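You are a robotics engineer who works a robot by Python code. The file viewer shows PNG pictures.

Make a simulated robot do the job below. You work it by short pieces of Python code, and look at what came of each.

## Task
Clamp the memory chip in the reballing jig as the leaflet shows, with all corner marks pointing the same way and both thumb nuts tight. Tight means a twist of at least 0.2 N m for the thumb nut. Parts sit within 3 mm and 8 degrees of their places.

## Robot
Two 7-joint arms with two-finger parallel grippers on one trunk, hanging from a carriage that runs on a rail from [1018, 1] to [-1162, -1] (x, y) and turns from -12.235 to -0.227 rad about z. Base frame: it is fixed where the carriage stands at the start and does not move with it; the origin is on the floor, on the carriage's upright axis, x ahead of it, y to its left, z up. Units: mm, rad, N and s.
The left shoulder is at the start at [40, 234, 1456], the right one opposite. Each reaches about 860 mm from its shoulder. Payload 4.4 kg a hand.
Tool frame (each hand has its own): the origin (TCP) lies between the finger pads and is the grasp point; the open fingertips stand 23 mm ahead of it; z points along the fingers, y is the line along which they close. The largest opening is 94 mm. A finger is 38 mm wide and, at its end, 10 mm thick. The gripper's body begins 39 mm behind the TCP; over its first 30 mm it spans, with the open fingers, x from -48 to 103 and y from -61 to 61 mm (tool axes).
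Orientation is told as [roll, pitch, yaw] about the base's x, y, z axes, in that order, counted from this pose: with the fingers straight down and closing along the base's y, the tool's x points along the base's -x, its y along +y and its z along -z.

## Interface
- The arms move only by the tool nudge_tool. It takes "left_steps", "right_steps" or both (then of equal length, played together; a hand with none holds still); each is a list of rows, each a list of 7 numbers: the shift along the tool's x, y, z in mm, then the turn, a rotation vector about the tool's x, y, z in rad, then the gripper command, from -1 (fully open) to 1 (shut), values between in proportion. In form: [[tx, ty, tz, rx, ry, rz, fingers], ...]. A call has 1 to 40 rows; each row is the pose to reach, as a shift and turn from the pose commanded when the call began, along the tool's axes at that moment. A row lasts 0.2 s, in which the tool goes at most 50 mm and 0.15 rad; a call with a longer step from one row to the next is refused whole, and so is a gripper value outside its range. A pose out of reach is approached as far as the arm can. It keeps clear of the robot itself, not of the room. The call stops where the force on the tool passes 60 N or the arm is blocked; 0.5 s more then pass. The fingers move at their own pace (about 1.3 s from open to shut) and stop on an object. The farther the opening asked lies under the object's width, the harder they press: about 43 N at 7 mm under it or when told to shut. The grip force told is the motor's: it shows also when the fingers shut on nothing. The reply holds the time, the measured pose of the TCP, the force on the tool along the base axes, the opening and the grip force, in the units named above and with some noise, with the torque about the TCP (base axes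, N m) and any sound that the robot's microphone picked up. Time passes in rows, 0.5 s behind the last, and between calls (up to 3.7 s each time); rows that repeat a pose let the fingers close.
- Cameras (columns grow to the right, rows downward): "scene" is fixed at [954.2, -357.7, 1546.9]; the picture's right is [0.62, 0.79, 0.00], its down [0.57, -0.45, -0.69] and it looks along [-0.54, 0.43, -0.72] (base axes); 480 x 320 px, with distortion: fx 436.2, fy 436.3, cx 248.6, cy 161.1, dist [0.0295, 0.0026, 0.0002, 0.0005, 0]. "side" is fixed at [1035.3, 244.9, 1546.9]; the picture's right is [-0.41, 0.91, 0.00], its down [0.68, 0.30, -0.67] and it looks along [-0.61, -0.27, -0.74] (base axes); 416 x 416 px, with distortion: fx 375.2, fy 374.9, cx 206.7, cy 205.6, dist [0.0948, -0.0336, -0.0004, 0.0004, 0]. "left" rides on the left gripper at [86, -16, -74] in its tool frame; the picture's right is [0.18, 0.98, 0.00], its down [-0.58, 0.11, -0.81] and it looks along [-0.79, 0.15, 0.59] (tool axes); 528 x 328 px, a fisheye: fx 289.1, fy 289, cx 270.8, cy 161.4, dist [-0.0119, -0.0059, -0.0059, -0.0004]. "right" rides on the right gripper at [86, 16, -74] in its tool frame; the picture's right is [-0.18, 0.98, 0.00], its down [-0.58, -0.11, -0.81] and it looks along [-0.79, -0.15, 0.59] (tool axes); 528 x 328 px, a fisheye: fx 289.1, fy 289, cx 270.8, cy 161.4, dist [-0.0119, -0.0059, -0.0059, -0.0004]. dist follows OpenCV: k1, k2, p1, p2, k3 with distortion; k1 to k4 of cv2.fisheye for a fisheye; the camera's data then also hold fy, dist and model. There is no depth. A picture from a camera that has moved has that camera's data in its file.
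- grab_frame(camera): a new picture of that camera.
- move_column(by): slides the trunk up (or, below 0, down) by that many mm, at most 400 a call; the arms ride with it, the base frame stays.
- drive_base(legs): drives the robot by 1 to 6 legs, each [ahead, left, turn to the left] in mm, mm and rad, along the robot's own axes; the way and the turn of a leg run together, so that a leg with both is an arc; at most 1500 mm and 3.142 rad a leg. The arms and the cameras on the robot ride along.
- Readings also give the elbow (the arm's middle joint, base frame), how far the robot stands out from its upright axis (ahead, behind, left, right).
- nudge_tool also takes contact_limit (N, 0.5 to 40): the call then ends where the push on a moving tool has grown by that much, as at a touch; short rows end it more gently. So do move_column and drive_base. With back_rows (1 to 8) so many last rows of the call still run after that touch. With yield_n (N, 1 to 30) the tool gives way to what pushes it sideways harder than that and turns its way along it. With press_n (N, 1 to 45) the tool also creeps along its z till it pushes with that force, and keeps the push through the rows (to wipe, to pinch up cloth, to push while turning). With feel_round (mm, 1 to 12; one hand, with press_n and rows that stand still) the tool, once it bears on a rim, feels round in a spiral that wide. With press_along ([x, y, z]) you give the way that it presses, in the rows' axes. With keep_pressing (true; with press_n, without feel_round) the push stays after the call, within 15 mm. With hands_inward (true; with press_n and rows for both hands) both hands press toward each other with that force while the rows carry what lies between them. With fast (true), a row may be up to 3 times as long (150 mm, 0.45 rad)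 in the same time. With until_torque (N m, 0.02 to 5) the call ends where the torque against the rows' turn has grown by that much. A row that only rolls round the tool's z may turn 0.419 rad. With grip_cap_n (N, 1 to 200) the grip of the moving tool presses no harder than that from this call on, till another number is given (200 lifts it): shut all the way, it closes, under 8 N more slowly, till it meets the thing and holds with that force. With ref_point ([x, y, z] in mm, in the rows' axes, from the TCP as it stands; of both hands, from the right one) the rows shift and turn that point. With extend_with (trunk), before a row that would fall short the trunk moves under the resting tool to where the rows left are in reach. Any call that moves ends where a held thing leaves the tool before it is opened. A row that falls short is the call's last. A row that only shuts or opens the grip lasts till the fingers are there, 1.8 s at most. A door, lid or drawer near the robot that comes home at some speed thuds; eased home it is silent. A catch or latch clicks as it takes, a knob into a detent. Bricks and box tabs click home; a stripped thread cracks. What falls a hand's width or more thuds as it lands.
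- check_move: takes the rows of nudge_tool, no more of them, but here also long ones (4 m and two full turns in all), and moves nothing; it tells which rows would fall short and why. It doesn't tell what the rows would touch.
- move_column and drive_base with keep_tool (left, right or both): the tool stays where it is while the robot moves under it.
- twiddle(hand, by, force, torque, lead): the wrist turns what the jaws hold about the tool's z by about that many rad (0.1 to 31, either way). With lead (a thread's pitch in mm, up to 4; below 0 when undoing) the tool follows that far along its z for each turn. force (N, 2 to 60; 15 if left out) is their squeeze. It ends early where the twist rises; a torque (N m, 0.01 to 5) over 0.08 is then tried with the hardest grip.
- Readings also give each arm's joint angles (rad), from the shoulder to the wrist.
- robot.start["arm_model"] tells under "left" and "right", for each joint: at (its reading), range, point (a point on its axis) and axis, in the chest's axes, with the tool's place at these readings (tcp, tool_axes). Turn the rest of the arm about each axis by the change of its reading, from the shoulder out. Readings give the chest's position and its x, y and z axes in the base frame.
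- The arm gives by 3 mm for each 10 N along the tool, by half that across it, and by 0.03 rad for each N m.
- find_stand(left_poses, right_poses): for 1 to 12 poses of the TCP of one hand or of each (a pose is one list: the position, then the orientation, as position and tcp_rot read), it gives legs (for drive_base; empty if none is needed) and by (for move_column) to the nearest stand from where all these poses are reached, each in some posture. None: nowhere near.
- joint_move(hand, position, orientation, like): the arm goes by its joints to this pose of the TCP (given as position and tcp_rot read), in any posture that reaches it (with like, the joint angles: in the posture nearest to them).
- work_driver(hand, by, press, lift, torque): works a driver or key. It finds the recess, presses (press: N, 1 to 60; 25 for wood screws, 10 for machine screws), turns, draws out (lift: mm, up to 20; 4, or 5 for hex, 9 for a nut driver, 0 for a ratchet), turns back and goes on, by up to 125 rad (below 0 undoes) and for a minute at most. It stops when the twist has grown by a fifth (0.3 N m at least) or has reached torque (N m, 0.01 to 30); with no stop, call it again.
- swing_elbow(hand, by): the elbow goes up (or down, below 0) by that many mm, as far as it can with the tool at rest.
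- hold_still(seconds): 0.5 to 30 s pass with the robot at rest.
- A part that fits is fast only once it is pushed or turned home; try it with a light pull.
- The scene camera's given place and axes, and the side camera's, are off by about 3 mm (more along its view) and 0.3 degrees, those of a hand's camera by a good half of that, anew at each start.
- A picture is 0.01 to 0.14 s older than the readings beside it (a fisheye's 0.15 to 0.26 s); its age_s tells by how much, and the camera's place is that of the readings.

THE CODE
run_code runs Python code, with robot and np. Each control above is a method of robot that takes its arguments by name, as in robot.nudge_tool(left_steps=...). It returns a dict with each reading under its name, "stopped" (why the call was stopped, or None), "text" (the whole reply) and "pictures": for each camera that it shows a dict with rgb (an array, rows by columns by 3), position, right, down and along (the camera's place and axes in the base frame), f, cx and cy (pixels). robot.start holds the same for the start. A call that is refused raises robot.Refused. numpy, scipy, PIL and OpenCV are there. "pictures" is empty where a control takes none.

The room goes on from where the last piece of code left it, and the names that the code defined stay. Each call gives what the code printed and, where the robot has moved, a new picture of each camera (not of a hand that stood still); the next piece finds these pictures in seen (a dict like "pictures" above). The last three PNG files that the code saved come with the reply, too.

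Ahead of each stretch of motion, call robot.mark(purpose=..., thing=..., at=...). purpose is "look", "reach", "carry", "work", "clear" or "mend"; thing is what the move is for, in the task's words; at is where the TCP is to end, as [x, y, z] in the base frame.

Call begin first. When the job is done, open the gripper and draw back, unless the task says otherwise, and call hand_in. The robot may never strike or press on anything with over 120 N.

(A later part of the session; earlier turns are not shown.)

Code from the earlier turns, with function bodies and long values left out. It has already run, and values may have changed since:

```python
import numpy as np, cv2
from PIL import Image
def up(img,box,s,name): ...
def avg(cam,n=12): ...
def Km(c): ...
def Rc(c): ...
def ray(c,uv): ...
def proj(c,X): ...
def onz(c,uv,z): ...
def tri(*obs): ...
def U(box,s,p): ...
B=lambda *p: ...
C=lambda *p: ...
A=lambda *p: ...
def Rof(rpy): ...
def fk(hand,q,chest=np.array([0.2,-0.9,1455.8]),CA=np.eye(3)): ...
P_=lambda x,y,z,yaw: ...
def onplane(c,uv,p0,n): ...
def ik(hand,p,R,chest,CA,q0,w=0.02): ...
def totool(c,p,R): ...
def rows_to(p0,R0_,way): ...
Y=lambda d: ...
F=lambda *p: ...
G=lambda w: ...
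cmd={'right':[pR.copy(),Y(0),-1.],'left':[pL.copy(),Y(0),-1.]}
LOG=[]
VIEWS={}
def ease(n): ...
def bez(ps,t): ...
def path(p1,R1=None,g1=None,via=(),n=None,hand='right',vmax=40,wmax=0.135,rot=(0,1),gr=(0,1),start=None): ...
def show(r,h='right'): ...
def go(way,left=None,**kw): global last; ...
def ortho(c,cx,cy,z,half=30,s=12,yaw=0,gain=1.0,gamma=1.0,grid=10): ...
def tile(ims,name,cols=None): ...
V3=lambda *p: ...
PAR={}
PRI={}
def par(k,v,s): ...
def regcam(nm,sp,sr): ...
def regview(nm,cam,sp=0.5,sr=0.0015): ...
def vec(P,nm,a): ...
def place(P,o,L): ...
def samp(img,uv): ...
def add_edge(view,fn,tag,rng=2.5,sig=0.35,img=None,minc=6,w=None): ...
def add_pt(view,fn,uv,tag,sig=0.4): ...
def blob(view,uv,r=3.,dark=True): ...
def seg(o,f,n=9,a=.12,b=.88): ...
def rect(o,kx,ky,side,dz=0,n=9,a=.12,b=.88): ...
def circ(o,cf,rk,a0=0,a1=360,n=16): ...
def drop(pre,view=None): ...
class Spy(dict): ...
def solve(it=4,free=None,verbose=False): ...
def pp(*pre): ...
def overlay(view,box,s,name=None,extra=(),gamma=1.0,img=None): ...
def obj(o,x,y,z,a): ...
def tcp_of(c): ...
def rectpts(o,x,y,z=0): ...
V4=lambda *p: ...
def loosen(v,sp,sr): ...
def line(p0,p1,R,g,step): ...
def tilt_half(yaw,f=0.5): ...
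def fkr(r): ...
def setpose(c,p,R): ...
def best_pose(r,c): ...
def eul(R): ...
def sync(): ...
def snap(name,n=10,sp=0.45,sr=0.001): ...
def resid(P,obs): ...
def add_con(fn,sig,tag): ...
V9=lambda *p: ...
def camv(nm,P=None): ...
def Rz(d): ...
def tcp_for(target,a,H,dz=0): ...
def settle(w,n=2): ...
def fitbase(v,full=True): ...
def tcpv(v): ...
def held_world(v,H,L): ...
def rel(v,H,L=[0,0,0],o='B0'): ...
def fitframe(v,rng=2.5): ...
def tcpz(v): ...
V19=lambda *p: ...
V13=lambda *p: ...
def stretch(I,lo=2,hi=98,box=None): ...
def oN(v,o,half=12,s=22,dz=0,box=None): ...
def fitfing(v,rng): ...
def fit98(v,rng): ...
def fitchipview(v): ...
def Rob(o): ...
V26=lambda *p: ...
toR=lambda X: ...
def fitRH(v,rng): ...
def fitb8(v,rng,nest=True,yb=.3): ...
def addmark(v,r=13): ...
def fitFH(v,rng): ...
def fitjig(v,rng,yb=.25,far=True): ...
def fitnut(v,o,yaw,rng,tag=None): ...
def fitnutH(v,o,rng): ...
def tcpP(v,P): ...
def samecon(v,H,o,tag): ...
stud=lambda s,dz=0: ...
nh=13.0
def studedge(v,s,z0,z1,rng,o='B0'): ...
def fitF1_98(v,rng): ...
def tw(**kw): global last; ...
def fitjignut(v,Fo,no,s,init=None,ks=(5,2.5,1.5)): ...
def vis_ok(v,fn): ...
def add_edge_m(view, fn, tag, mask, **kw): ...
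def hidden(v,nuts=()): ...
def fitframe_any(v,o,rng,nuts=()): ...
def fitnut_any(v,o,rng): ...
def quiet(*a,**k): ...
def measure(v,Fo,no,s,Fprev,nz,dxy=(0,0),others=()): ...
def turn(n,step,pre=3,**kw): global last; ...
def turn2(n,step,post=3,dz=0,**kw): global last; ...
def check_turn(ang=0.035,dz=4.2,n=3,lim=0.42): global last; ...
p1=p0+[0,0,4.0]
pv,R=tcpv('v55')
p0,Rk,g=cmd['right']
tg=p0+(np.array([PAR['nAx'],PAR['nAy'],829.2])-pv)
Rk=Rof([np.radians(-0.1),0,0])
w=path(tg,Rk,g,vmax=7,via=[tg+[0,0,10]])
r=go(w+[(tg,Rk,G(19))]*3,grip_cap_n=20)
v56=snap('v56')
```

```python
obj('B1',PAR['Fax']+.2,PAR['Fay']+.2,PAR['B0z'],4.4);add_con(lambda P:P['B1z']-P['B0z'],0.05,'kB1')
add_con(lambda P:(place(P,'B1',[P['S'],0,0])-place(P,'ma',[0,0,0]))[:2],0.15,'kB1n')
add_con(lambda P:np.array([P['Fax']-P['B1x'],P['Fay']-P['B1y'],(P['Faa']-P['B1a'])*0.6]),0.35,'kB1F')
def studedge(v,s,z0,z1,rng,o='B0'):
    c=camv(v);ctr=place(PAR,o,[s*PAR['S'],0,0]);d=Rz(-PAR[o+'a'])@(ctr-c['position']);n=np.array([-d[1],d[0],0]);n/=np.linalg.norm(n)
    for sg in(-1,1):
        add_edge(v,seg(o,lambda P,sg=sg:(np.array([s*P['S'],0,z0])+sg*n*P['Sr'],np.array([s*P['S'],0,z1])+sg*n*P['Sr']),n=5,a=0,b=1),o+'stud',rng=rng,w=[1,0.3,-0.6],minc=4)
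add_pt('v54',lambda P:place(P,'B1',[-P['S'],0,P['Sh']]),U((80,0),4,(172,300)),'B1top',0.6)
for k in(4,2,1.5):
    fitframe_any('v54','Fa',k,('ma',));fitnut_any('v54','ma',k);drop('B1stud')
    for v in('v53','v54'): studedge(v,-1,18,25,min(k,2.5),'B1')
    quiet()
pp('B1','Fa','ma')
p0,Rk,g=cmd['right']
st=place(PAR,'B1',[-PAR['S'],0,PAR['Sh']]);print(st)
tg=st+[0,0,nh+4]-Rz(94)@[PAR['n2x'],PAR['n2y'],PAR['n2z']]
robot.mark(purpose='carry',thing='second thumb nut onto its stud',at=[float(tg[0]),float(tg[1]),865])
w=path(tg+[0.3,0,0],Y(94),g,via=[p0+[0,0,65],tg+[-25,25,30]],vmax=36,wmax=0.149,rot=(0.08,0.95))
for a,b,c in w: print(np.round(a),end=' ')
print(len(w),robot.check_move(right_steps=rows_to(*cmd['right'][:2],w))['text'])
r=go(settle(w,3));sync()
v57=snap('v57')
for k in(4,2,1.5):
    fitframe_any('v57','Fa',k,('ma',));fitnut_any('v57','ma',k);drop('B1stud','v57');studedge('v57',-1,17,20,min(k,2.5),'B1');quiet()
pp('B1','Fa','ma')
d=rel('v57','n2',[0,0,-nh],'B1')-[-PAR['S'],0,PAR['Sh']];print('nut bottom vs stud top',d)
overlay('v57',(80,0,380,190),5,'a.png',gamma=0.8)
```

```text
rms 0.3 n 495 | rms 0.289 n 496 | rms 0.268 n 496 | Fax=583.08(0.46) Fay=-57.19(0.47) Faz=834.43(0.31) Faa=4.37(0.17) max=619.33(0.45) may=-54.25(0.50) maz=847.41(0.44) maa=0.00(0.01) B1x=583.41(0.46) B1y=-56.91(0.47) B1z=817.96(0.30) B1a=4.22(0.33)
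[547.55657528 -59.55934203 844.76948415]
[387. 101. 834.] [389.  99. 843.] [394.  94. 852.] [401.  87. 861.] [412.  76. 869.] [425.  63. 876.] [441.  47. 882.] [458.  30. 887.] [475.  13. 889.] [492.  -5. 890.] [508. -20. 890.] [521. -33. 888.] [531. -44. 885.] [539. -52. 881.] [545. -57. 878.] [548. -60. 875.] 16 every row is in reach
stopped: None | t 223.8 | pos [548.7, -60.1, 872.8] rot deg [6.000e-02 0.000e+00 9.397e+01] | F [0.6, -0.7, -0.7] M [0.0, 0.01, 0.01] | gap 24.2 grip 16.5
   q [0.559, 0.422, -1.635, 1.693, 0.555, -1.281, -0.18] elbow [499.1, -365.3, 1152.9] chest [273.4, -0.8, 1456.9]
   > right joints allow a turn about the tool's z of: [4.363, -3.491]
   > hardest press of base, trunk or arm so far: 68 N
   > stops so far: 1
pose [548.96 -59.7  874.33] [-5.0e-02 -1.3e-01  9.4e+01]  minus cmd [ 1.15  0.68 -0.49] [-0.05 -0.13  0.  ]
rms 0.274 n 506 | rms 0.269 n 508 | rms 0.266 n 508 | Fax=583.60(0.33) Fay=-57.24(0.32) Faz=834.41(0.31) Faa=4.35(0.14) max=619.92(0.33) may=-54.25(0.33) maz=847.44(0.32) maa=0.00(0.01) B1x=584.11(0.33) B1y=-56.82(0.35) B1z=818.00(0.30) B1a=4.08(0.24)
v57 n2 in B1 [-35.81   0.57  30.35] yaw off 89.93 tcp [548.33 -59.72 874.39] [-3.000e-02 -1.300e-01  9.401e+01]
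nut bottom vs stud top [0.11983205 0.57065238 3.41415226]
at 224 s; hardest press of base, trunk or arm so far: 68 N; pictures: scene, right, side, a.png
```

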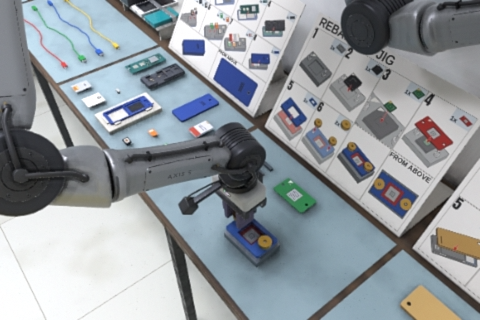

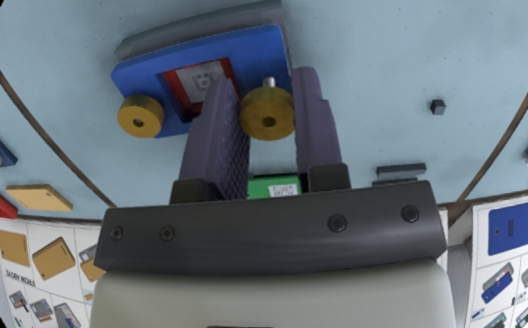

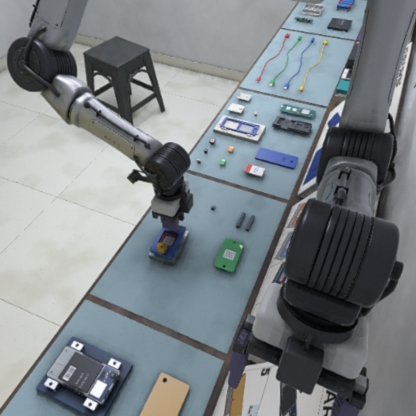

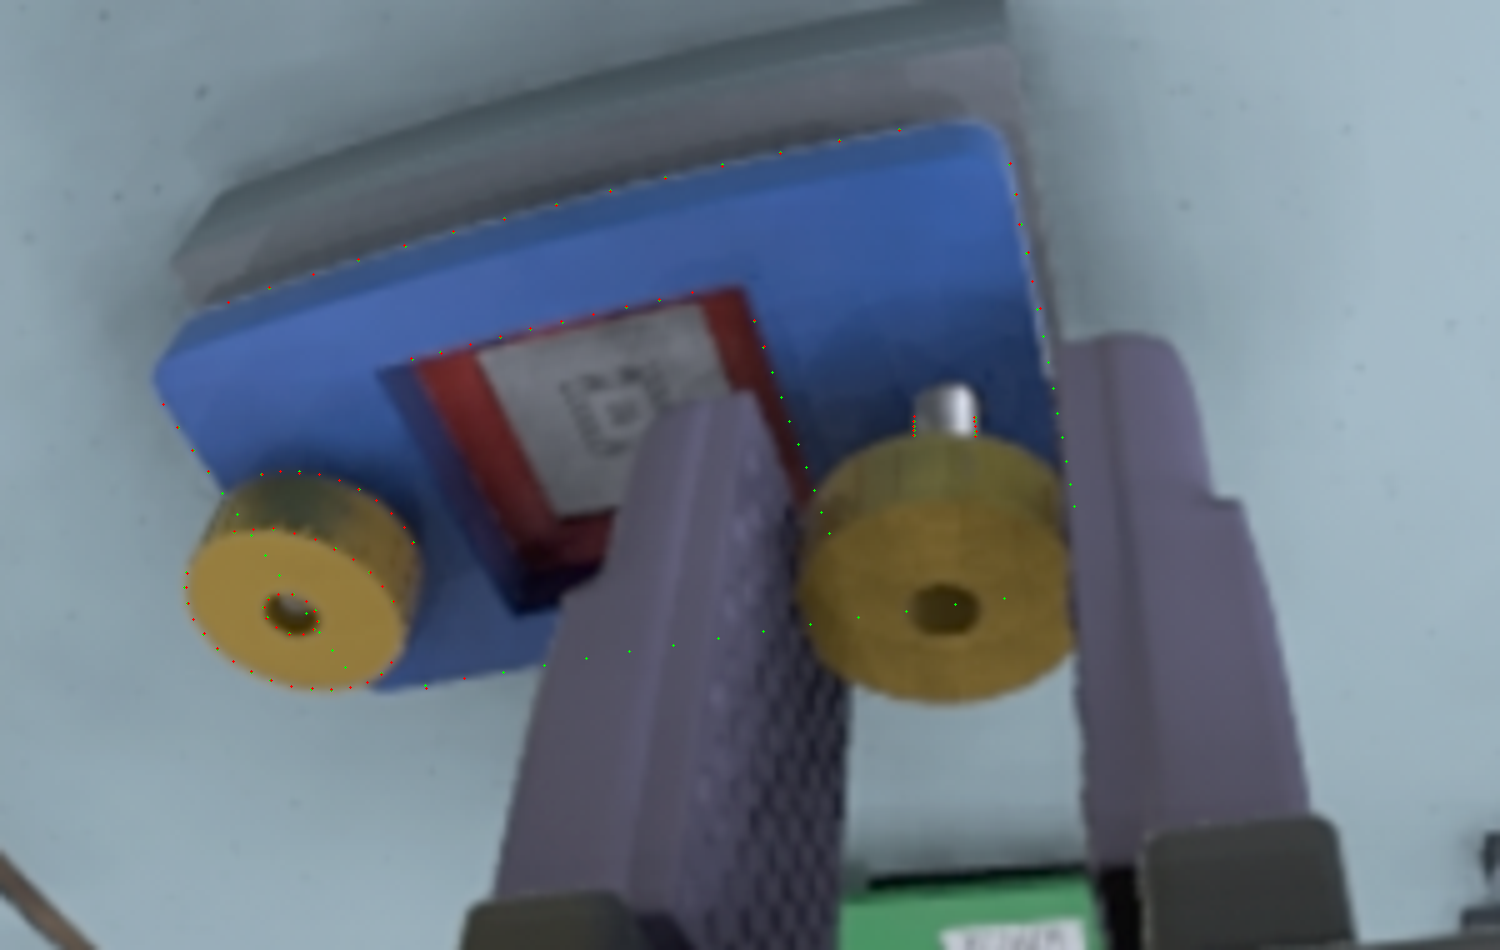

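```python
p0,Rk,g=cmd['right']
p1=p0-Rz(PAR['B1a'])@[d[0],0.35,1.2]
w=[(p1,Rk,g)]+line(p1,p1+[0,0,-13],Rk,g,0.9)
r=go(w,contact_limit=4);sync()
v58=snap('v58')
for k in(3,1.5):
    fitframe_any('v58','Fa',k,('ma',));fitnut_any('v58','ma',k);quiet()
d=rel('v58','n2',[0,0,-nh],'B1')-[-PAR['S'],0,PAR['Sh']];print('nut bottom vs stud top',d)
overlay('v58',(80,0,380,190),4,'a.png',gamma=0.8)
```

```text
stopped: stopped in row 13 (right hand): the force on the tool changed by as much as was asked; the commanded pose now lies on the row's line, as far along as the tool got | t 226.9 | pos [547.5, -59.2, 864.1] rot deg [6.000e-02 0.000e+00 9.397e+01] | F [0.3, 0.3, -1.1] M [0.0, 0.02, 0.02] | gap 24.2 grip 17.0
   q [0.548, 0.415, -1.639, 1.66, 0.548, -1.258, -0.188] elbow [496.3, -357.7, 1152.0] chest [273.4, -0.8, 1456.9]
   > right joints allow a turn about the tool's z of: [4.363, -3.491]
   > hardest press of base, trunk or arm so far: 68 N
   > stops so far: 1
   > stopped in row 13 (right hand): the force on the tool changed by as much as was asked; the commanded pose now lies on the row's line, as far along as the tool got
pose [547.4  -60.1  864.36] [ 1.000e-02 -3.000e-02  9.398e+01]  minus cmd [-0.1  -0.9   0.26] [ 0.01 -0.03 -0.02]
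rms 0.276 n 517 | rms 0.265 n 517 | v58 n2 in B1 [-35.99  -0.25  20.81] yaw off 89.8 tcp [547.94 -60.35 864.83] [-1.000e-02 -4.000e-02  9.395e+01]
nut bottom vs stud top [-0.06018701 -0.25452088 -6.0853555 ]
at 227 s; hardest press of base, trunk or arm so far: 68 N; pictures: scene, right, side, a.png
```

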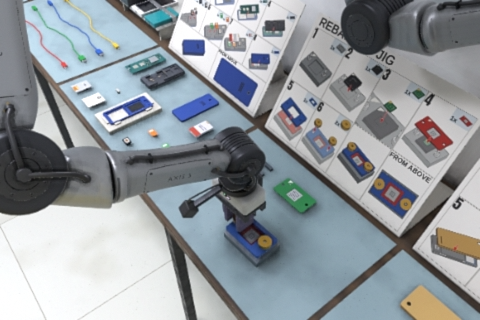

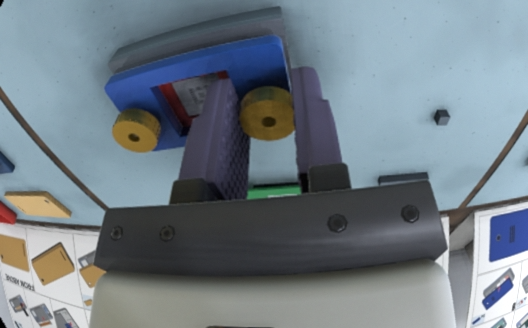

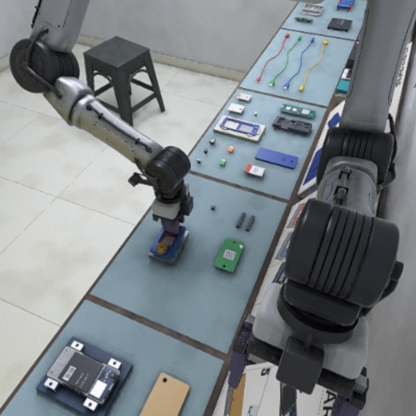

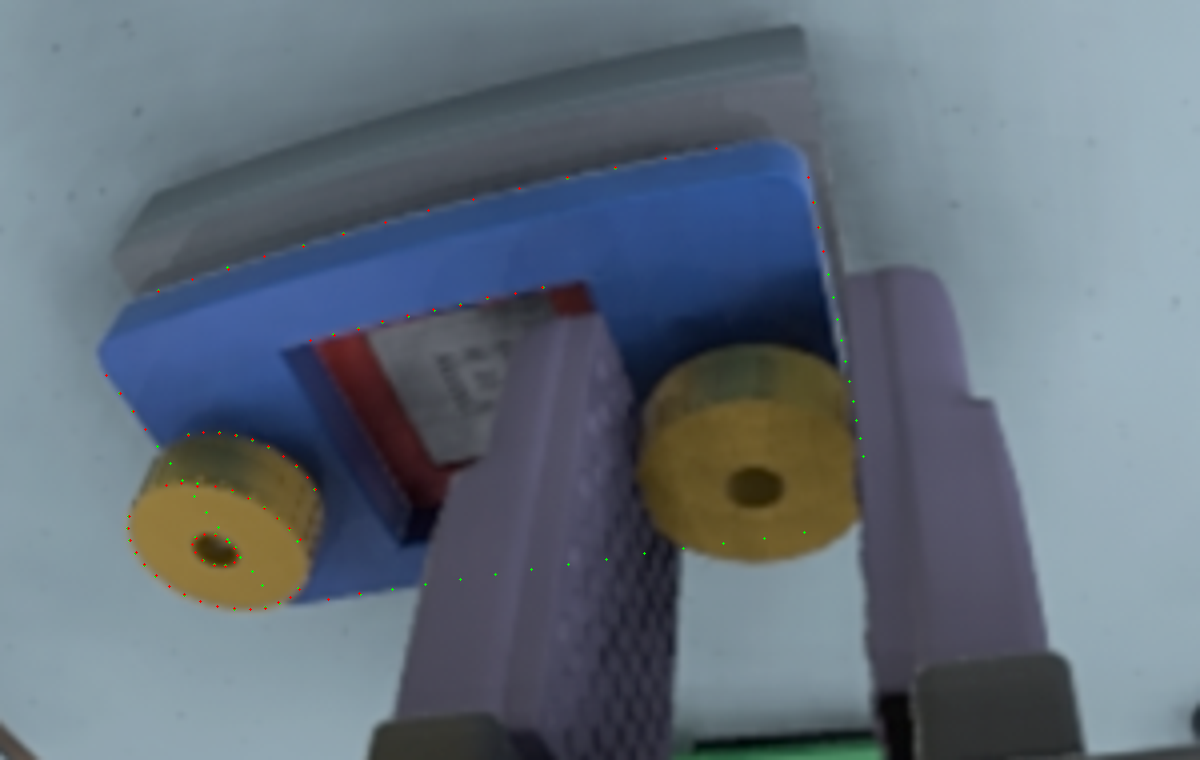

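```python
robot.mark(purpose='work',thing='second thumb nut, screwed down',at=[548,-60,861])
r=tw(by=28,force=12,torque=0.07,lead=0.85)
v59=snap('v59')
def measure2(v,Fo,no,n1o,Fprev,nz,dxy=(0,0),da=0):
    obj(Fo,PAR[Fprev+'x']+dxy[0],PAR[Fprev+'y']+dxy[1],PAR['F1z'],PAR[Fprev+'a']+da);add_con(lambda P:P[Fo+'z']-P['F1z'],0.1,'k'+Fo)
    for o,s,z in((no,-1,nz),(n1o,1,PAR['maz'])):
        c=place(PAR,Fo,[s*PAR['S'],0,0]);obj(o,c[0],c[1],z,0);PRI[o+'a']=(0,0.01)
        add_con(lambda P,s=s,o=o:(place(P,Fo,[s*P['S'],0,0])-place(P,o,[0,0,0]))[:2],0.4,'k'+o)
    PRI[n1o+'z']=(PAR['maz'],0.5)
    fr=lambda k:k.startswith((Fo,no,n1o,'V'+v))
    for k in(6,3,1.5):
        fitframe_any(v,Fo,k,(no,n1o));fitnut_any(v,no,k);quiet(free=fr,it=3)
    print();pp(Fo,no);p,R=tcpv(v);print('tcp',np.round(p,2),eul(R),'nut top in tool',np.round(R.T@(place(PAR,no,[0,0,0])-p),2),'gap under nut',round(PAR[no+'z']-13-PAR['F1z'],2),'tips over frame',round(p[2]-PAR['tip']-PAR['F1z'],2))
measure2('v59','Gb','qb','wb','Fa',847.4,tuple((v59['tcp'][:2]-tcpv('v58')[0][:2])*0.5))
overlay('v59',(80,0,450,200),4,'a.png',gamma=0.8)
```

```text
stopped: None | t 285.9 | pos [547.4, -61.3, 860.8] rot deg [-1.1000e-01  8.6000e-01 -1.3585e+02] | F [-0.9, 0.0, 0.6] M [-0.01, 0.0, -0.03] | gap 38.4 grip 0.0
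   q [-0.278, -0.183, -0.298, 1.655, -0.243, -1.429, 2.646] elbow [244.8, -156.0, 1095.4] chest [273.4, -0.8, 1457.0]
   > hardest press of base, trunk or arm so far: 68 N
   > stops so far: 1
   > fingers rolled: 16.581
   > strokes: 6
pose [547.4  -61.41 861.08] [-1.3000e-01  7.8000e-01 -1.3592e+02]
rms 0.268 n 527 | rms 0.265 n 528 | rms 0.265 n 527 | 
Gbx=583.27(0.70) Gby=-58.48(0.48) Gbz=834.32(0.10) Gba=5.82(0.24) qbx=547.48(0.56) qby=-61.49(0.51) qbz=848.69(0.52) qba=0.00(0.01)
tcp [547.4  -61.41 861.27] [-1.2000e-01  7.8000e-01 -1.3592e+02] nut top in tool [-0.17  0.14 12.58] gap under nut 1.36 tips over frame 3.63
at 286 s; hardest press of base, trunk or arm so far: 68 N; pictures: scene, right, side, a.png
```

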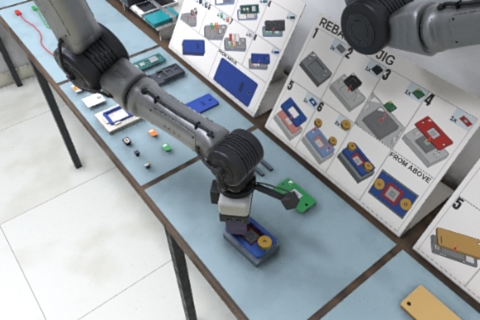

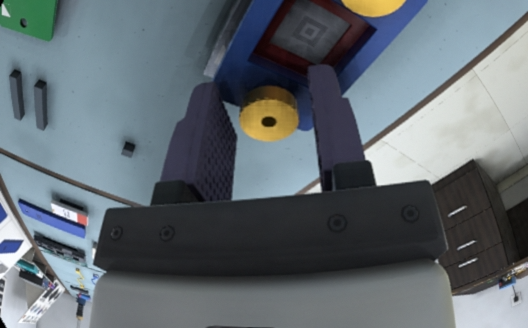

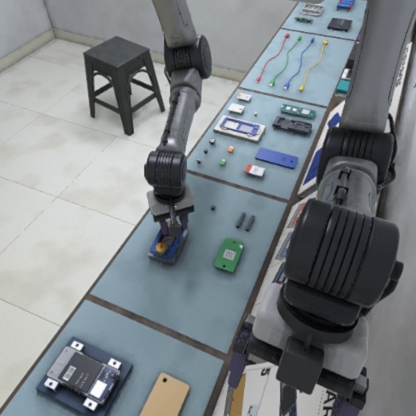

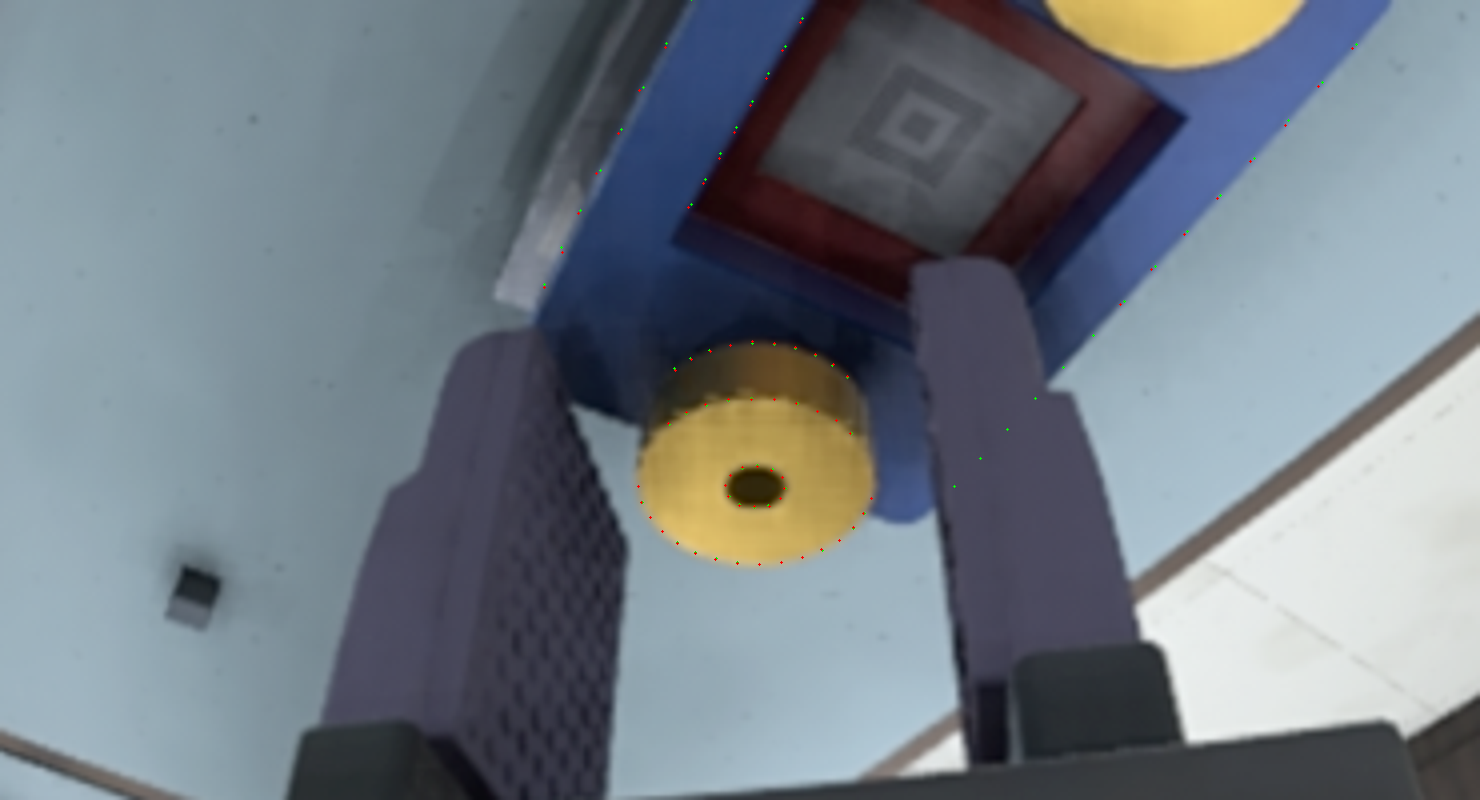

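```python
robot.mark(purpose='work',thing='second thumb nut',at=[547.4,-61.4,860.0])
r=tw(by=13,force=12,torque=0.07,lead=0.85)
v=snap('v60')
measure2('v60','Gc','qc','wc','Gb',847.4,(0,0))
```

```text
stopped: the twist at the wrist rose to the torque asked for | t 333.4 | pos [547.4, -61.8, 859.6] rot deg [  0.46  -0.34 -27.56] | F [0.1, -0.8, -0.5] M [-0.02, 0.0, -0.07] | gap 38.4 grip 0.0
   q [-0.091, 0.159, -0.714, 1.655, 0.056, -1.471, 1.197] elbow [301.9, -274.1, 1079.9] chest [273.4, -0.7, 1456.7]
   > hardest press of base, trunk or arm so far: 68 N
   > stops so far: 1
   > fingers rolled: 8.203
   > strokes: 5
   > stopped: the twist at the wrist rose to the torque asked for
pose [547.43 -62.88 860.12] [  0.46  -0.45 -27.48]
rms 0.265 n 538 | rms 0.264 n 538 | rms 0.264 n 538 | 
Gcx=583.45(0.49) Gcy=-59.35(0.50) Gcz=834.32(0.10) Gca=6.75(0.26) qcx=547.96(0.53) qcy=-63.08(0.51) qcz=847.80(0.37) qca=0.00(0.01)
tcp [547.43 -62.88 860.22] [  0.46  -0.45 -27.48] nut top in tool [-0.47 -0.03 12.43] gap under nut 0.47 tips over frame 2.59
at 333 s; hardest press of base, trunk or arm so far: 68 N; pictures: scene, right, side
```

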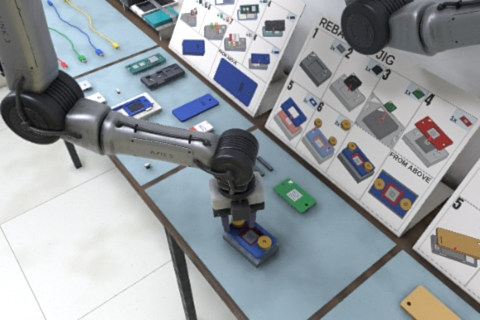

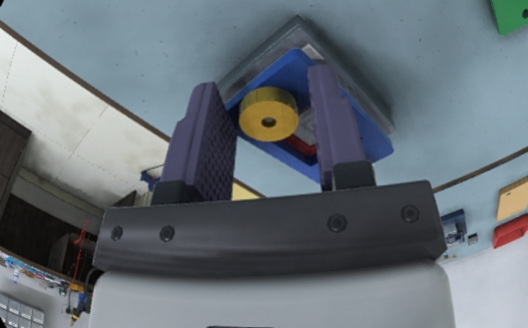

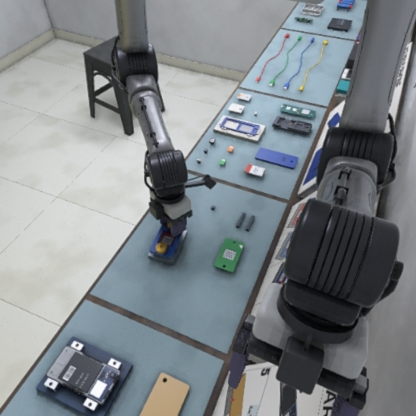

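```python
overlay('v60',(180,0,420,200),4,'ov.png')
pv,Rv=tcpv('v60')
cmd['right']=[pv,Rv,G(38)]
c=place(PAR,'qc',[0,0,0])
pt=np.array([c[0],c[1],862.2]);Rt=Y(-27.5)
robot.mark(purpose='work',thing='second thumb nut',at=[float(x) for x in pt])
w=[((pv+pt)/2,Rt,G(38)),(pt,Rt,G(38)),(pt,Rt,G(38)),(pt,Rt,1.),(pt,Rt,1.),(pt,Rt,1.)]
r=go(w,grip_cap_n=200)
sync()
v=snap('v61')
measure2('v61','Gd','qd','wd','Gc',847.4,(0,0))
```

```text
stopped: None | t 335.5 | pos [547.5, -63.6, 862.0] rot deg [  0.11   0.11 -27.44] | F [1.1, 1.4, 1.1] M [0.07, 0.0, 0.05] | gap 23.8 grip 43.9
   q [-0.087, 0.159, -0.71, 1.66, 0.065, -1.489, 1.192] elbow [300.7, -270.7, 1082.6] chest [273.4, -0.7, 1456.7]
   > right joints allow a turn about the tool's z of: [1.396, -5.585]
   > hardest press of base, trunk or arm so far: 68 N
   > stops so far: 1
pose [547.78 -63.81 862.5 ] [  0.11   0.05 -27.42]  minus cmd [-0.18 -0.74  0.3 ] [0.11 0.05 0.08]
rms 0.263 n 550 | rms 0.263 n 550 | rms 0.263 n 550 | 
Gdx=583.00(0.49) Gdy=-60.04(0.49) Gdz=834.31(0.10) Gda=6.97(0.26) qdx=547.57(0.54) qdy=-63.69(0.53) qdz=847.72(0.43) qda=0.00(0.01)
tcp [547.79 -63.82 862.83] [  0.11   0.04 -27.42] nut top in tool [ 2.400e-01 -1.000e-02  1.511e+01] gap under nut 0.39 tips over frame 5.2
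at 336 s; hardest press of base, trunk or arm so far: 68 N; pictures: scene, right, side, ov.png
```

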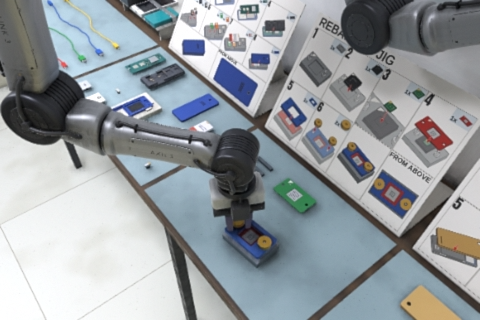

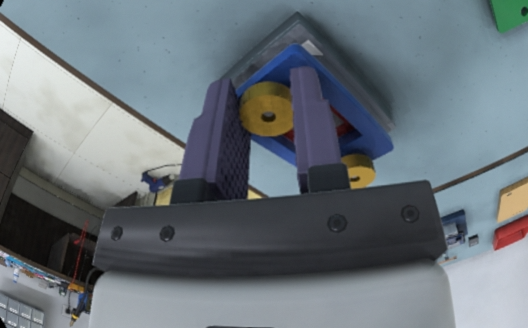

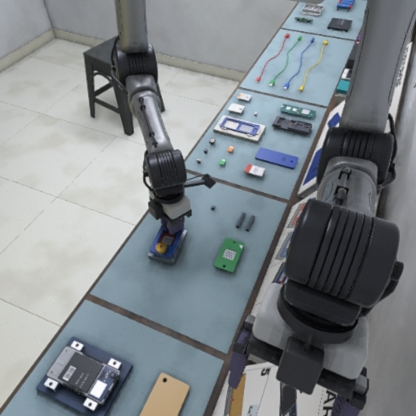

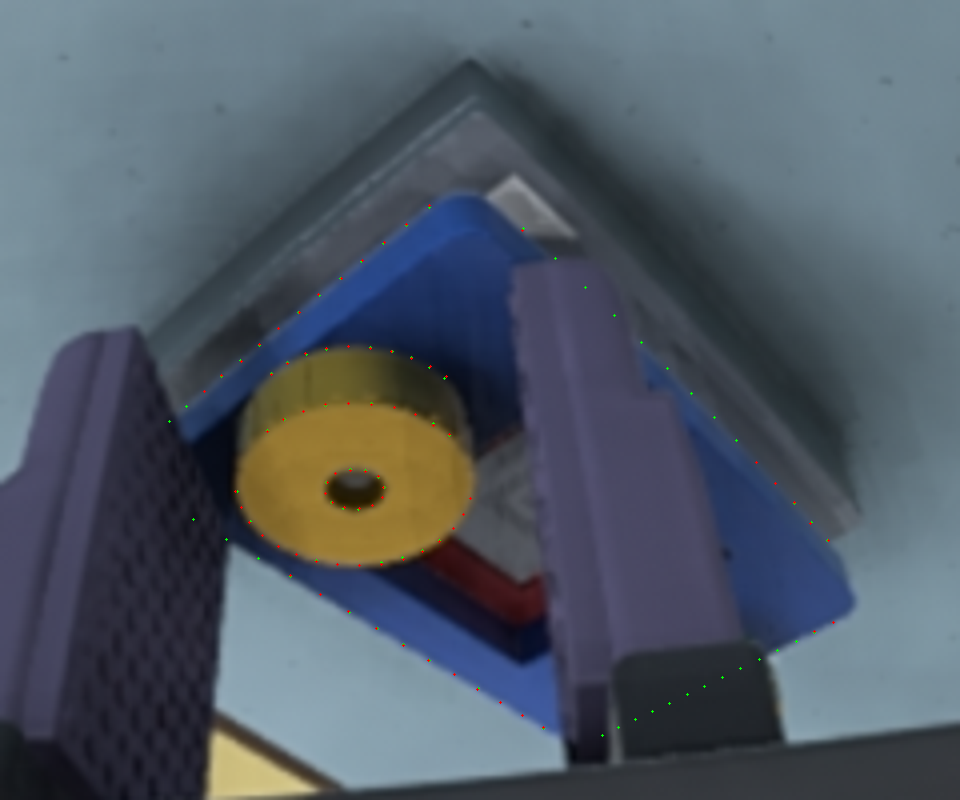

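```python
robot.mark(purpose='work',thing='second thumb nut',at=[547.8,-63.6,861.5])
r=check_turn(ang=0.40,dz=4.2,n=20,lim=0.42)
v=snap('v62')
measure2('v62','Ge','qe','we','Gd',847.4,(0,0))
```

```text
stopped: None | t 340.6 | pos [547.6, -63.4, 861.6] rot deg [  0.06  -0.11 -49.45] | F [-3.2, -1.2, 14.0] M [-0.05, -0.02, 0.24] | gap 23.8 grip 43.2
   q [-0.154, 0.068, -0.588, 1.656, -0.031, -1.491, 1.454] elbow [279.6, -241.0, 1080.7] chest [273.3, -1.0, 1456.7]
   > right joints allow a turn about the tool's z of: [0.873, -5.934]
   > hardest press of base, trunk or arm so far: 68 N
   > stops so far: 1
pose [547.45 -63.78 862.18] [-1.00e-02 -1.70e-01 -4.95e+01]
rms 0.263 n 562 | rms 0.262 n 562 | rms 0.262 n 562 | 
Gex=582.63(0.49) Gey=-60.10(0.49) Gez=834.32(0.10) Gea=6.82(0.25) qex=547.46(0.51) qey=-63.99(0.57) qez=847.25(0.43) qea=0.00(0.01)
tcp [547.47 -63.78 862.46] [  0.    -0.18 -49.5 ] nut top in tool [-0.11 -0.15 15.21] gap under nut -0.08 tips over frame 4.83
at 341 s; hardest press of base, trunk or arm so far: 68 N; pictures: scene, right, side
```

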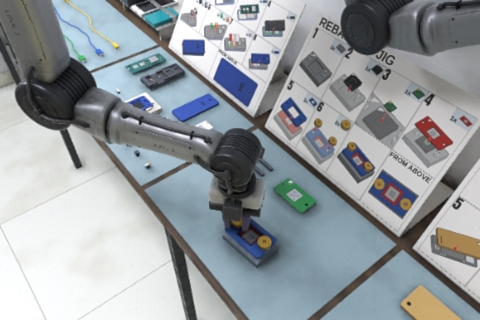

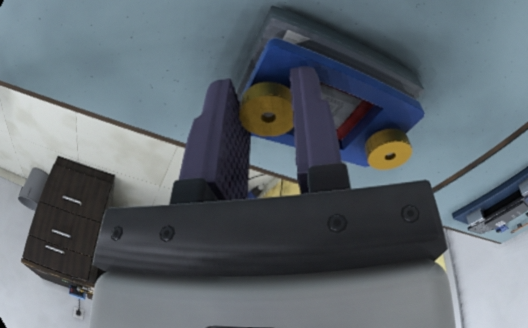

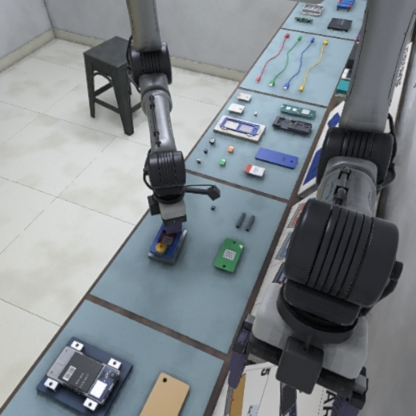

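```python
r=turn2(8,0.02,post=4,dz=0,until_torque=0.42)
v=snap('v63')
measure2('v63','Gf','qf','wf','Ge',847.3,(0,0))
print(r['text'])
```

```text
stopped: None | t 343.9 | pos [549.1, -62.7, 861.7] rot deg [  0.11   0.23 -59.01] | F [0.0, -0.4, 11.5] M [0.0, 0.07, 0.24] | gap 23.9 grip 43.5
   q [-0.175, 0.037, -0.545, 1.656, -0.056, -1.489, 1.574] elbow [276.0, -234.5, 1079.7] chest [273.5, -0.7, 1456.8]
   > right joints allow a turn about the tool's z of: [0.698, -6.109]
   > hardest press of base, trunk or arm so far: 68 N
   > stops so far: 1
pose [548.55 -63.74 861.6 ] [ 2.000e-02  1.400e-01 -5.902e+01]
rms 0.267 n 574 | rms 0.262 n 574 | rms 0.262 n 574 | 
Gfx=583.51(0.49) Gfy=-59.94(0.49) Gfz=834.30(0.10) Gfa=6.69(0.24) qfx=548.43(0.49) qfy=-63.83(0.57) qfz=847.14(0.42) qfa=0.00(0.01)
tcp [548.57 -63.75 862.12] [ 3.000e-02  1.200e-01 -5.902e+01] nut top in tool [-0.03 -0.17 14.98] gap under nut -0.19 tips over frame 4.49
clock: 343.9
left_position: [887.8, 270.9, 1142.0]
left_tcp_rot: [0.003, -0.385, -0.007]
left_wrist_force: [-0.7, 0.1, -0.3]
left_mean force: [-0.23, -0.15, -0.08]
left_moment: [0.01, -0.01, -0.02]
left_finger_gap: 94.2
left_grip_force: 0.0
left_joint angles: [0.534, 0.105, -0.009, 1.578, 0.103, -1.724, 0.007]
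left_elbow: [530.8, 272.8, 1150.6]
right_position: [549.1, -62.7, 861.7]
right_tcp_rot: [0.002, 0.004, -1.03]
right_wrist_force: [0.0, -0.4, 11.5]
right_mean force: [-0.8, 0.3, 10.46]
right_moment: [0.0, 0.07, 0.24]
right_finger_gap: 23.9
right_grip_force: 43.5
right_joint angles: [-0.175, 0.037, -0.545, 1.656, -0.056, -1.489, 1.574]
right_elbow: [276.0, -234.5, 1079.7]
right joints allow a turn about the tool's z of: [0.698, -6.109]
trunk travel left (down, up): [-592.0, 178.0]
robot x, y, heading: [274.7, 0.8, -0.002]
stands out: [640.0, 94.0, 335.0, 304.0]
chest position: [273.5, -0.7, 1456.8]
chest axes: [[1.0, -0.004, 0.0001], [0.004, 1.0, 0.0], [-0.0001, 0.0, 1.0]]
hardest press of base, trunk or arm so far: 68 N
stops so far: 1
at 344 s; hardest press of base, trunk or arm so far: 68 N; pictures: scene, right, side
```

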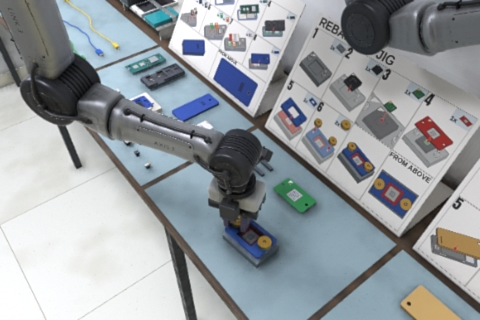

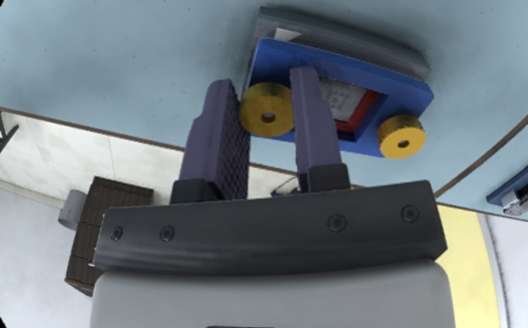

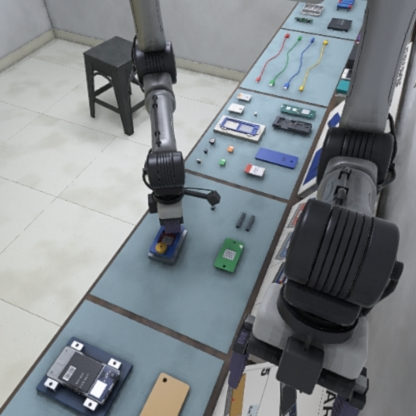

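```python
g=robot.grab_frame(camera='right');print([k for k in g.keys()]);print(g['text'][:400])
for i,r in enumerate(LOG[-22:]):
    print(r['clock'],r['right_position'],np.round(np.degrees(r['right_tcp_rot']),1),r['right_wrist_force'],r['right_moment'],r['right_finger_gap'],r['right_grip_force'],r['stopped'])
tile_imgs=[VIEWS[k]['rgb'][50:170,200:330] for k in ('v61','v62','v63')]
im=np.concatenate(tile_imgs,1);Image.fromarray(np.clip(im,0,255).astype(np.uint8)).resize((im.shape[1]*4,im.shape[0]*4),Image.BICUBIC).save('cmp.png')
```

```text
['stopped', 'text', 'taken', 'pictures']
taken
85.5 [617.4, -48.6, 866.9] [ 0.   0.2 98.1] [-0.2, 0.3, 0.0] [-0.02, 0.03, 0.02] 24.4 17.1 stopped in row 14 (right hand): the force on the tool changed by as much as was asked; the commanded pose now lies on the row's line, as far along as the tool got
130.8 [618.5, -51.1, 863.8] [ -0.3  -0.5 -84.4] [-0.9, -0.7, -0.9] [0.0, 0.02, -0.03] 38.1 0.0 None
190.4 [616.9, -53.4, 860.1] [ -0.7  -0.4 -24.9] [-0.4, 0.9, -0.8] [0.0, 0.05, 0.01] 38.1 0.2 the twist at the wrist rose to the torque asked for
191.9 [618.4, -54.1, 861.4] [  0.1  -0.1 -24.9] [0.6, -1.1, -0.3] [0.02, -0.03, 0.02] 24.0 24.8 None
194.0 [618.4, -53.0, 858.8] [ -0.1   0.  -27.6] [-0.6, -2.1, 0.4] [-0.01, 0.06, 0.02] 24.0 25.2 stopped in row 9 (right hand): the torque grew by the amount asked; the commanded pose is now the measured one
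196.1 [619.5, -53.7, 862.0] [ -0.1   0.  -27.6] [0.0, -0.1, 0.8] [-0.01, 0.04, 0.02] 24.0 43.3 None
197.4 [619.5, -53.7, 861.9] [ -0.1   0.  -27.6] [-1.4, -0.3, 9.0] [-0.03, 0.01, 0.02] 24.0 43.0 None
200.1 [619.5, -53.7, 861.9] [ -0.2   0.1 -34. ] [-3.0, -2.7, 10.5] [-0.05, 0.06, 0.11] 24.0 42.7 None
204.9 [619.6, -53.8, 861.9] [  0.    0.1 -44.9] [0.3, 0.1, 1.1] [-0.14, 0.22, -0.02] 24.0 43.2 stopped in row 10 (right hand): the torque grew by the amount asked; the commanded pose is now the measured one
206.9 [619.7, -53.7, 861.9] [ -0.1   0.1 -46.1] [-4.2, -3.3, 11.2] [-0.1, 0.13, 0.16] 24.0 43.1 None
209.2 [619.9, -53.8, 861.7] [ -0.2   0.2 -50.4] [-4.1, -2.9, 11.5] [-0.06, 0.12, 0.24] 24.0 43.2 None
212.5 [619.4, -54.5, 861.3] [ -0.2   0.1 -59.9] [-2.0, -1.9, 11.0] [-0.05, -0.06, 0.3] 24.0 42.9 None
214.1 [620.2, -52.6, 876.9] [ -0.1   0.1 -59.9] [0.2, 0.6, -0.1] [0.0, -0.02, -0.02] 38.2 0.1 None
216.9 [388.7, 103.1, 848.2] [0.2 0.  0.1] [-0.6, 0.1, 0.8] [-0.02, 0.01, -0.01] 38.2 0.0 None
219.8 [386.4, 102.6, 827.3] [0.1 0.  0.1] [-0.8, 0.0, 0.7] [0.0, 0.01, 0.0] 24.2 16.7 None
223.8 [548.7, -60.1, 872.8] [ 0.1  0.  94. ] [0.6, -0.7, -0.7] [0.0, 0.01, 0.01] 24.2 16.5 None
226.9 [547.5, -59.2, 864.1] [ 0.1  0.  94. ] [0.3, 0.3, -1.1] [0.0, 0.02, 0.02] 24.2 17.0 stopped in row 13 (right hand): the force on the tool changed by as much as was asked; the commanded pose now lies on the row's line, as far along as the tool got
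285.9 [547.4, -61.3, 860.8] [-1.000e-01  9.000e-01 -1.358e+02] [-0.9, 0.0, 0.6] [-0.01, 0.0, -0.03] 38.4 0.0 None
333.4 [547.4, -61.8, 859.6] [  0.5  -0.3 -27.6] [0.1, -0.8, -0.5] [-0.02, 0.0, -0.07] 38.4 0.0 the twist at the wrist rose to the torque asked for
335.5 [547.5, -63.6, 862.0] [  0.1   0.1 -27.4] [1.1, 1.4, 1.1] [0.07, 0.0, 0.05] 23.8 43.9 None
340.6 [547.6, -63.4, 861.6] [  0.1  -0.1 -49.4] [-3.2, -1.2, 14.0] [-0.05, -0.02, 0.24] 23.8 43.2 None
343.9 [549.1, -62.7, 861.7] [  0.1   0.2 -59. ] [0.0, -0.4, 11.5] [0.0, 0.07, 0.24] 23.9 43.5 None
at 344 s; hardest press of base, trunk or arm so far: 68 N; pictures: cmp.png
```

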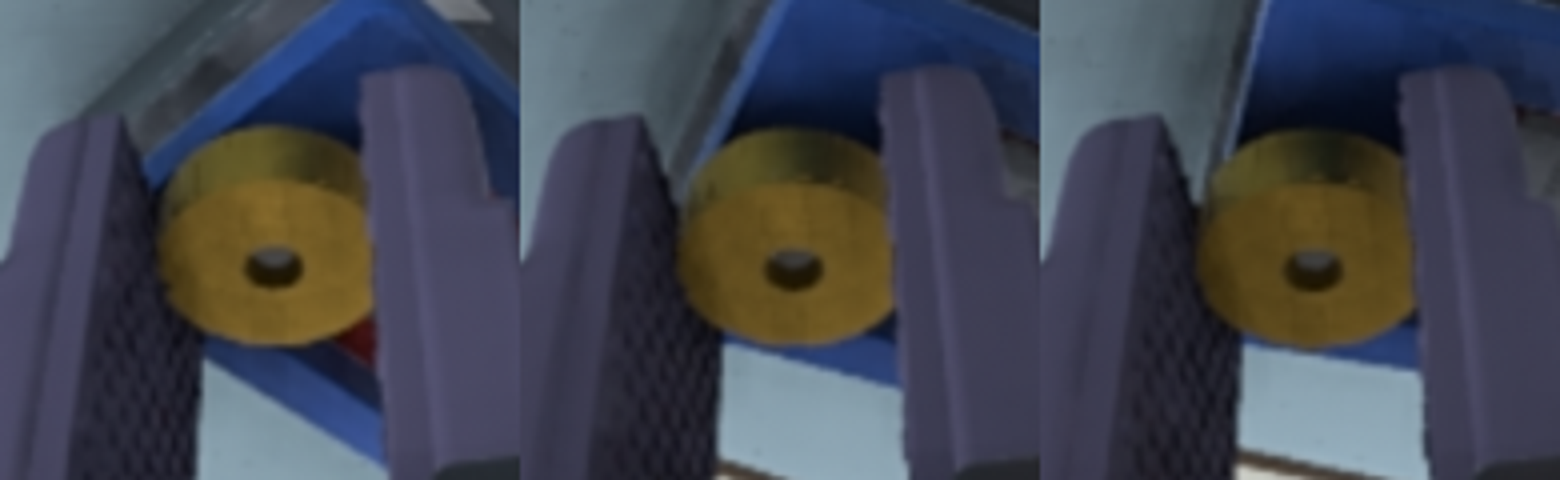

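```python
r=turn2(6,0.02,post=4,dz=0.6,until_torque=0.45)
v=snap('v64')
measure2('v64','Gg','qg','wg','Gf',847.3,(0,0))
print(r['right_mean force'])
```

```text
stopped: None | t 346.4 | pos [550.3, -64.3, 859.8] rot deg [-6.000e-02  0.000e+00 -6.572e+01] | F [-2.0, -1.2, 11.3] M [-0.04, -0.05, 0.26] | gap 24.2 grip 43.4
   q [-0.192, 0.007, -0.51, 1.653, -0.087, -1.484, 1.653] elbow [268.4, -220.4, 1084.1] chest [273.4, -0.9, 1456.8]
   > right joints allow a turn about the tool's z of: [0.698, -6.283]
   > hardest press of base, trunk or arm so far: 68 N
   > stops so far: 1
pose [548.72 -64.12 860.39] [-9.000e-02 -6.000e-02 -6.572e+01]
rms 0.263 n 586 | rms 0.262 n 586 | rms 0.262 n 586 | 
Ggx=583.83(0.48) Ggy=-60.18(0.49) Ggz=834.28(0.10) Gga=6.75(0.24) qgx=548.46(0.48) qgy=-64.09(0.58) qgz=846.91(0.43) qga=-0.00(0.01)
tcp [548.75 -64.15 861.31] [ -0.08  -0.09 -65.72] nut top in tool [ 0.19 -0.22 14.41] gap under nut -0.42 tips over frame 3.68
[-1.98, -0.88, 10.75]
at 346 s; hardest press of base, trunk or arm so far: 68 N; pictures: scene, right, side
```

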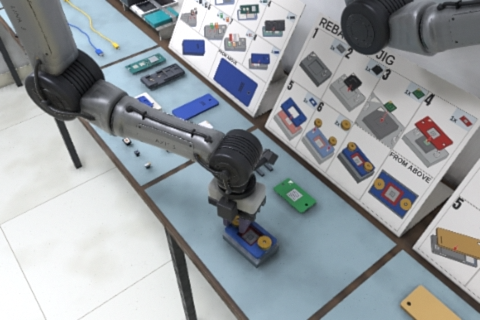

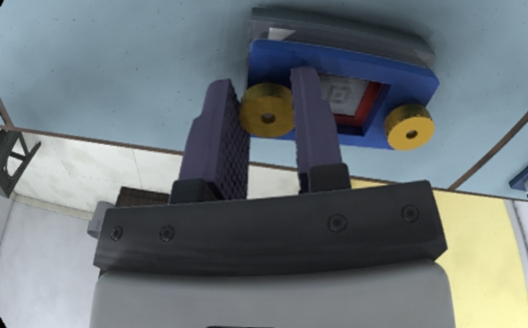

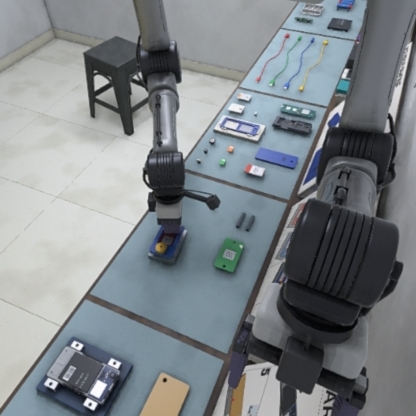

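```python
import cv2
from scipy import ndimage as ndi
print([k for k in VIEWS][-20:])
def nut_top(v,no,half=12.5,res=0.1):
    c=camv(v);ctr=place(PAR,no,[0,0,0])
    p,R=tcpv(v)
    xs=np.arange(-half,half+1e-6,res);X,Yy=np.meshgrid(xs,xs)
    ex=R[:,0].copy();ey=R[:,1].copy();ex[2]=0;ey[2]=0
    P=ctr+X[...,None]*ey+Yy[...,None]*(-ex)
    uv=np.array(proj(c,P.reshape(-1,3))).reshape(X.shape+(2,)).astype(np.float32)
    return cv2.remap(VIEWS[v]['rgb'].astype(np.float32),uv[...,0],uv[...,1],cv2.INTER_CUBIC),np.hypot(X,Yy)
ims=[]
for v,no in (('v61','qd'),('v62','qe'),('v63','qf'),('v64','qg')):
    im,rr=nut_top(v,no);g=im[...,0]+im[...,1]
    m=((rr>4)&(rr<10.5)).astype(np.float32)
    lp=ndi.gaussian_filter(g*m,20)/np.maximum(ndi.gaussian_filter(m,20),1e-3)
    hp=(g-lp)*m;ims.append(hp)
    print(v,hp[m>0].std())
o=np.concatenate(ims,1);Image.fromarray(np.clip(128+o*18,0,255).astype(np.uint8)).resize((o.shape[1]*3//2,o.shape[0]*3//2)).save('tex.png')
def rotcorr(a,b):
    out=[]
    for ang in np.arange(-20,20.1,1):
        br=ndi.rotate(b,ang,reshape=False,order=1)
        best=max((np.sum(a*np.roll(br,(dy,dx),(0,1)))/np.sqrt(np.sum(a*a)*np.sum(br*br)),dx,dy) for dx in range(-4,5,2) for dy in range(-4,5,2))
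        out.append((best[0],ang,best[1],best[2]))
    return out
for i,j in((0,1),(1,2),(2,3),(0,3)):
    o=rotcorr(ims[i],ims[j]);print(i,j,np.round(max(o),2),np.round([x[0] for x in o[::2]],2))
```

```text
['v46', 'v47', 'v48', 'v49', 'v50', 'v51', 'v52', 'v53', 'v54', 'v55', 'v56', 'H:v56', 'v57', 'v58', 'v59', 'v60', 'v61', 'v62', 'v63', 'v64']
v61 7.262089
v62 6.1894865
v63 5.5024753
v64 4.931945
0 1 [0.94 0.   0.   0.  ] [0.28 0.33 0.39 0.46 0.54 0.62 0.7  0.78 0.86 0.91 0.94 0.91 0.85 0.77
 0.69 0.6  0.51 0.43 0.36 0.3  0.25]
1 2 [0.94 0.   0.   0.  ] [0.26 0.31 0.37 0.43 0.5  0.58 0.66 0.74 0.83 0.9  0.94 0.92 0.87 0.79
 0.71 0.63 0.55 0.47 0.4  0.34 0.28]
2 3 [0.89 0.   0.   0.  ] [0.3  0.36 0.42 0.49 0.55 0.62 0.69 0.75 0.81 0.86 0.89 0.88 0.83 0.77
 0.7  0.62 0.55 0.48 0.41 0.34 0.28]
0 3 [0.86 1.   0.   0.  ] [0.31 0.36 0.42 0.48 0.55 0.61 0.67 0.73 0.79 0.83 0.86 0.86 0.84 0.79
 0.73 0.65 0.58 0.5  0.43 0.35 0.28]
at 346 s; hardest press of base, trunk or arm so far: 68 N; pictures: tex.png
```

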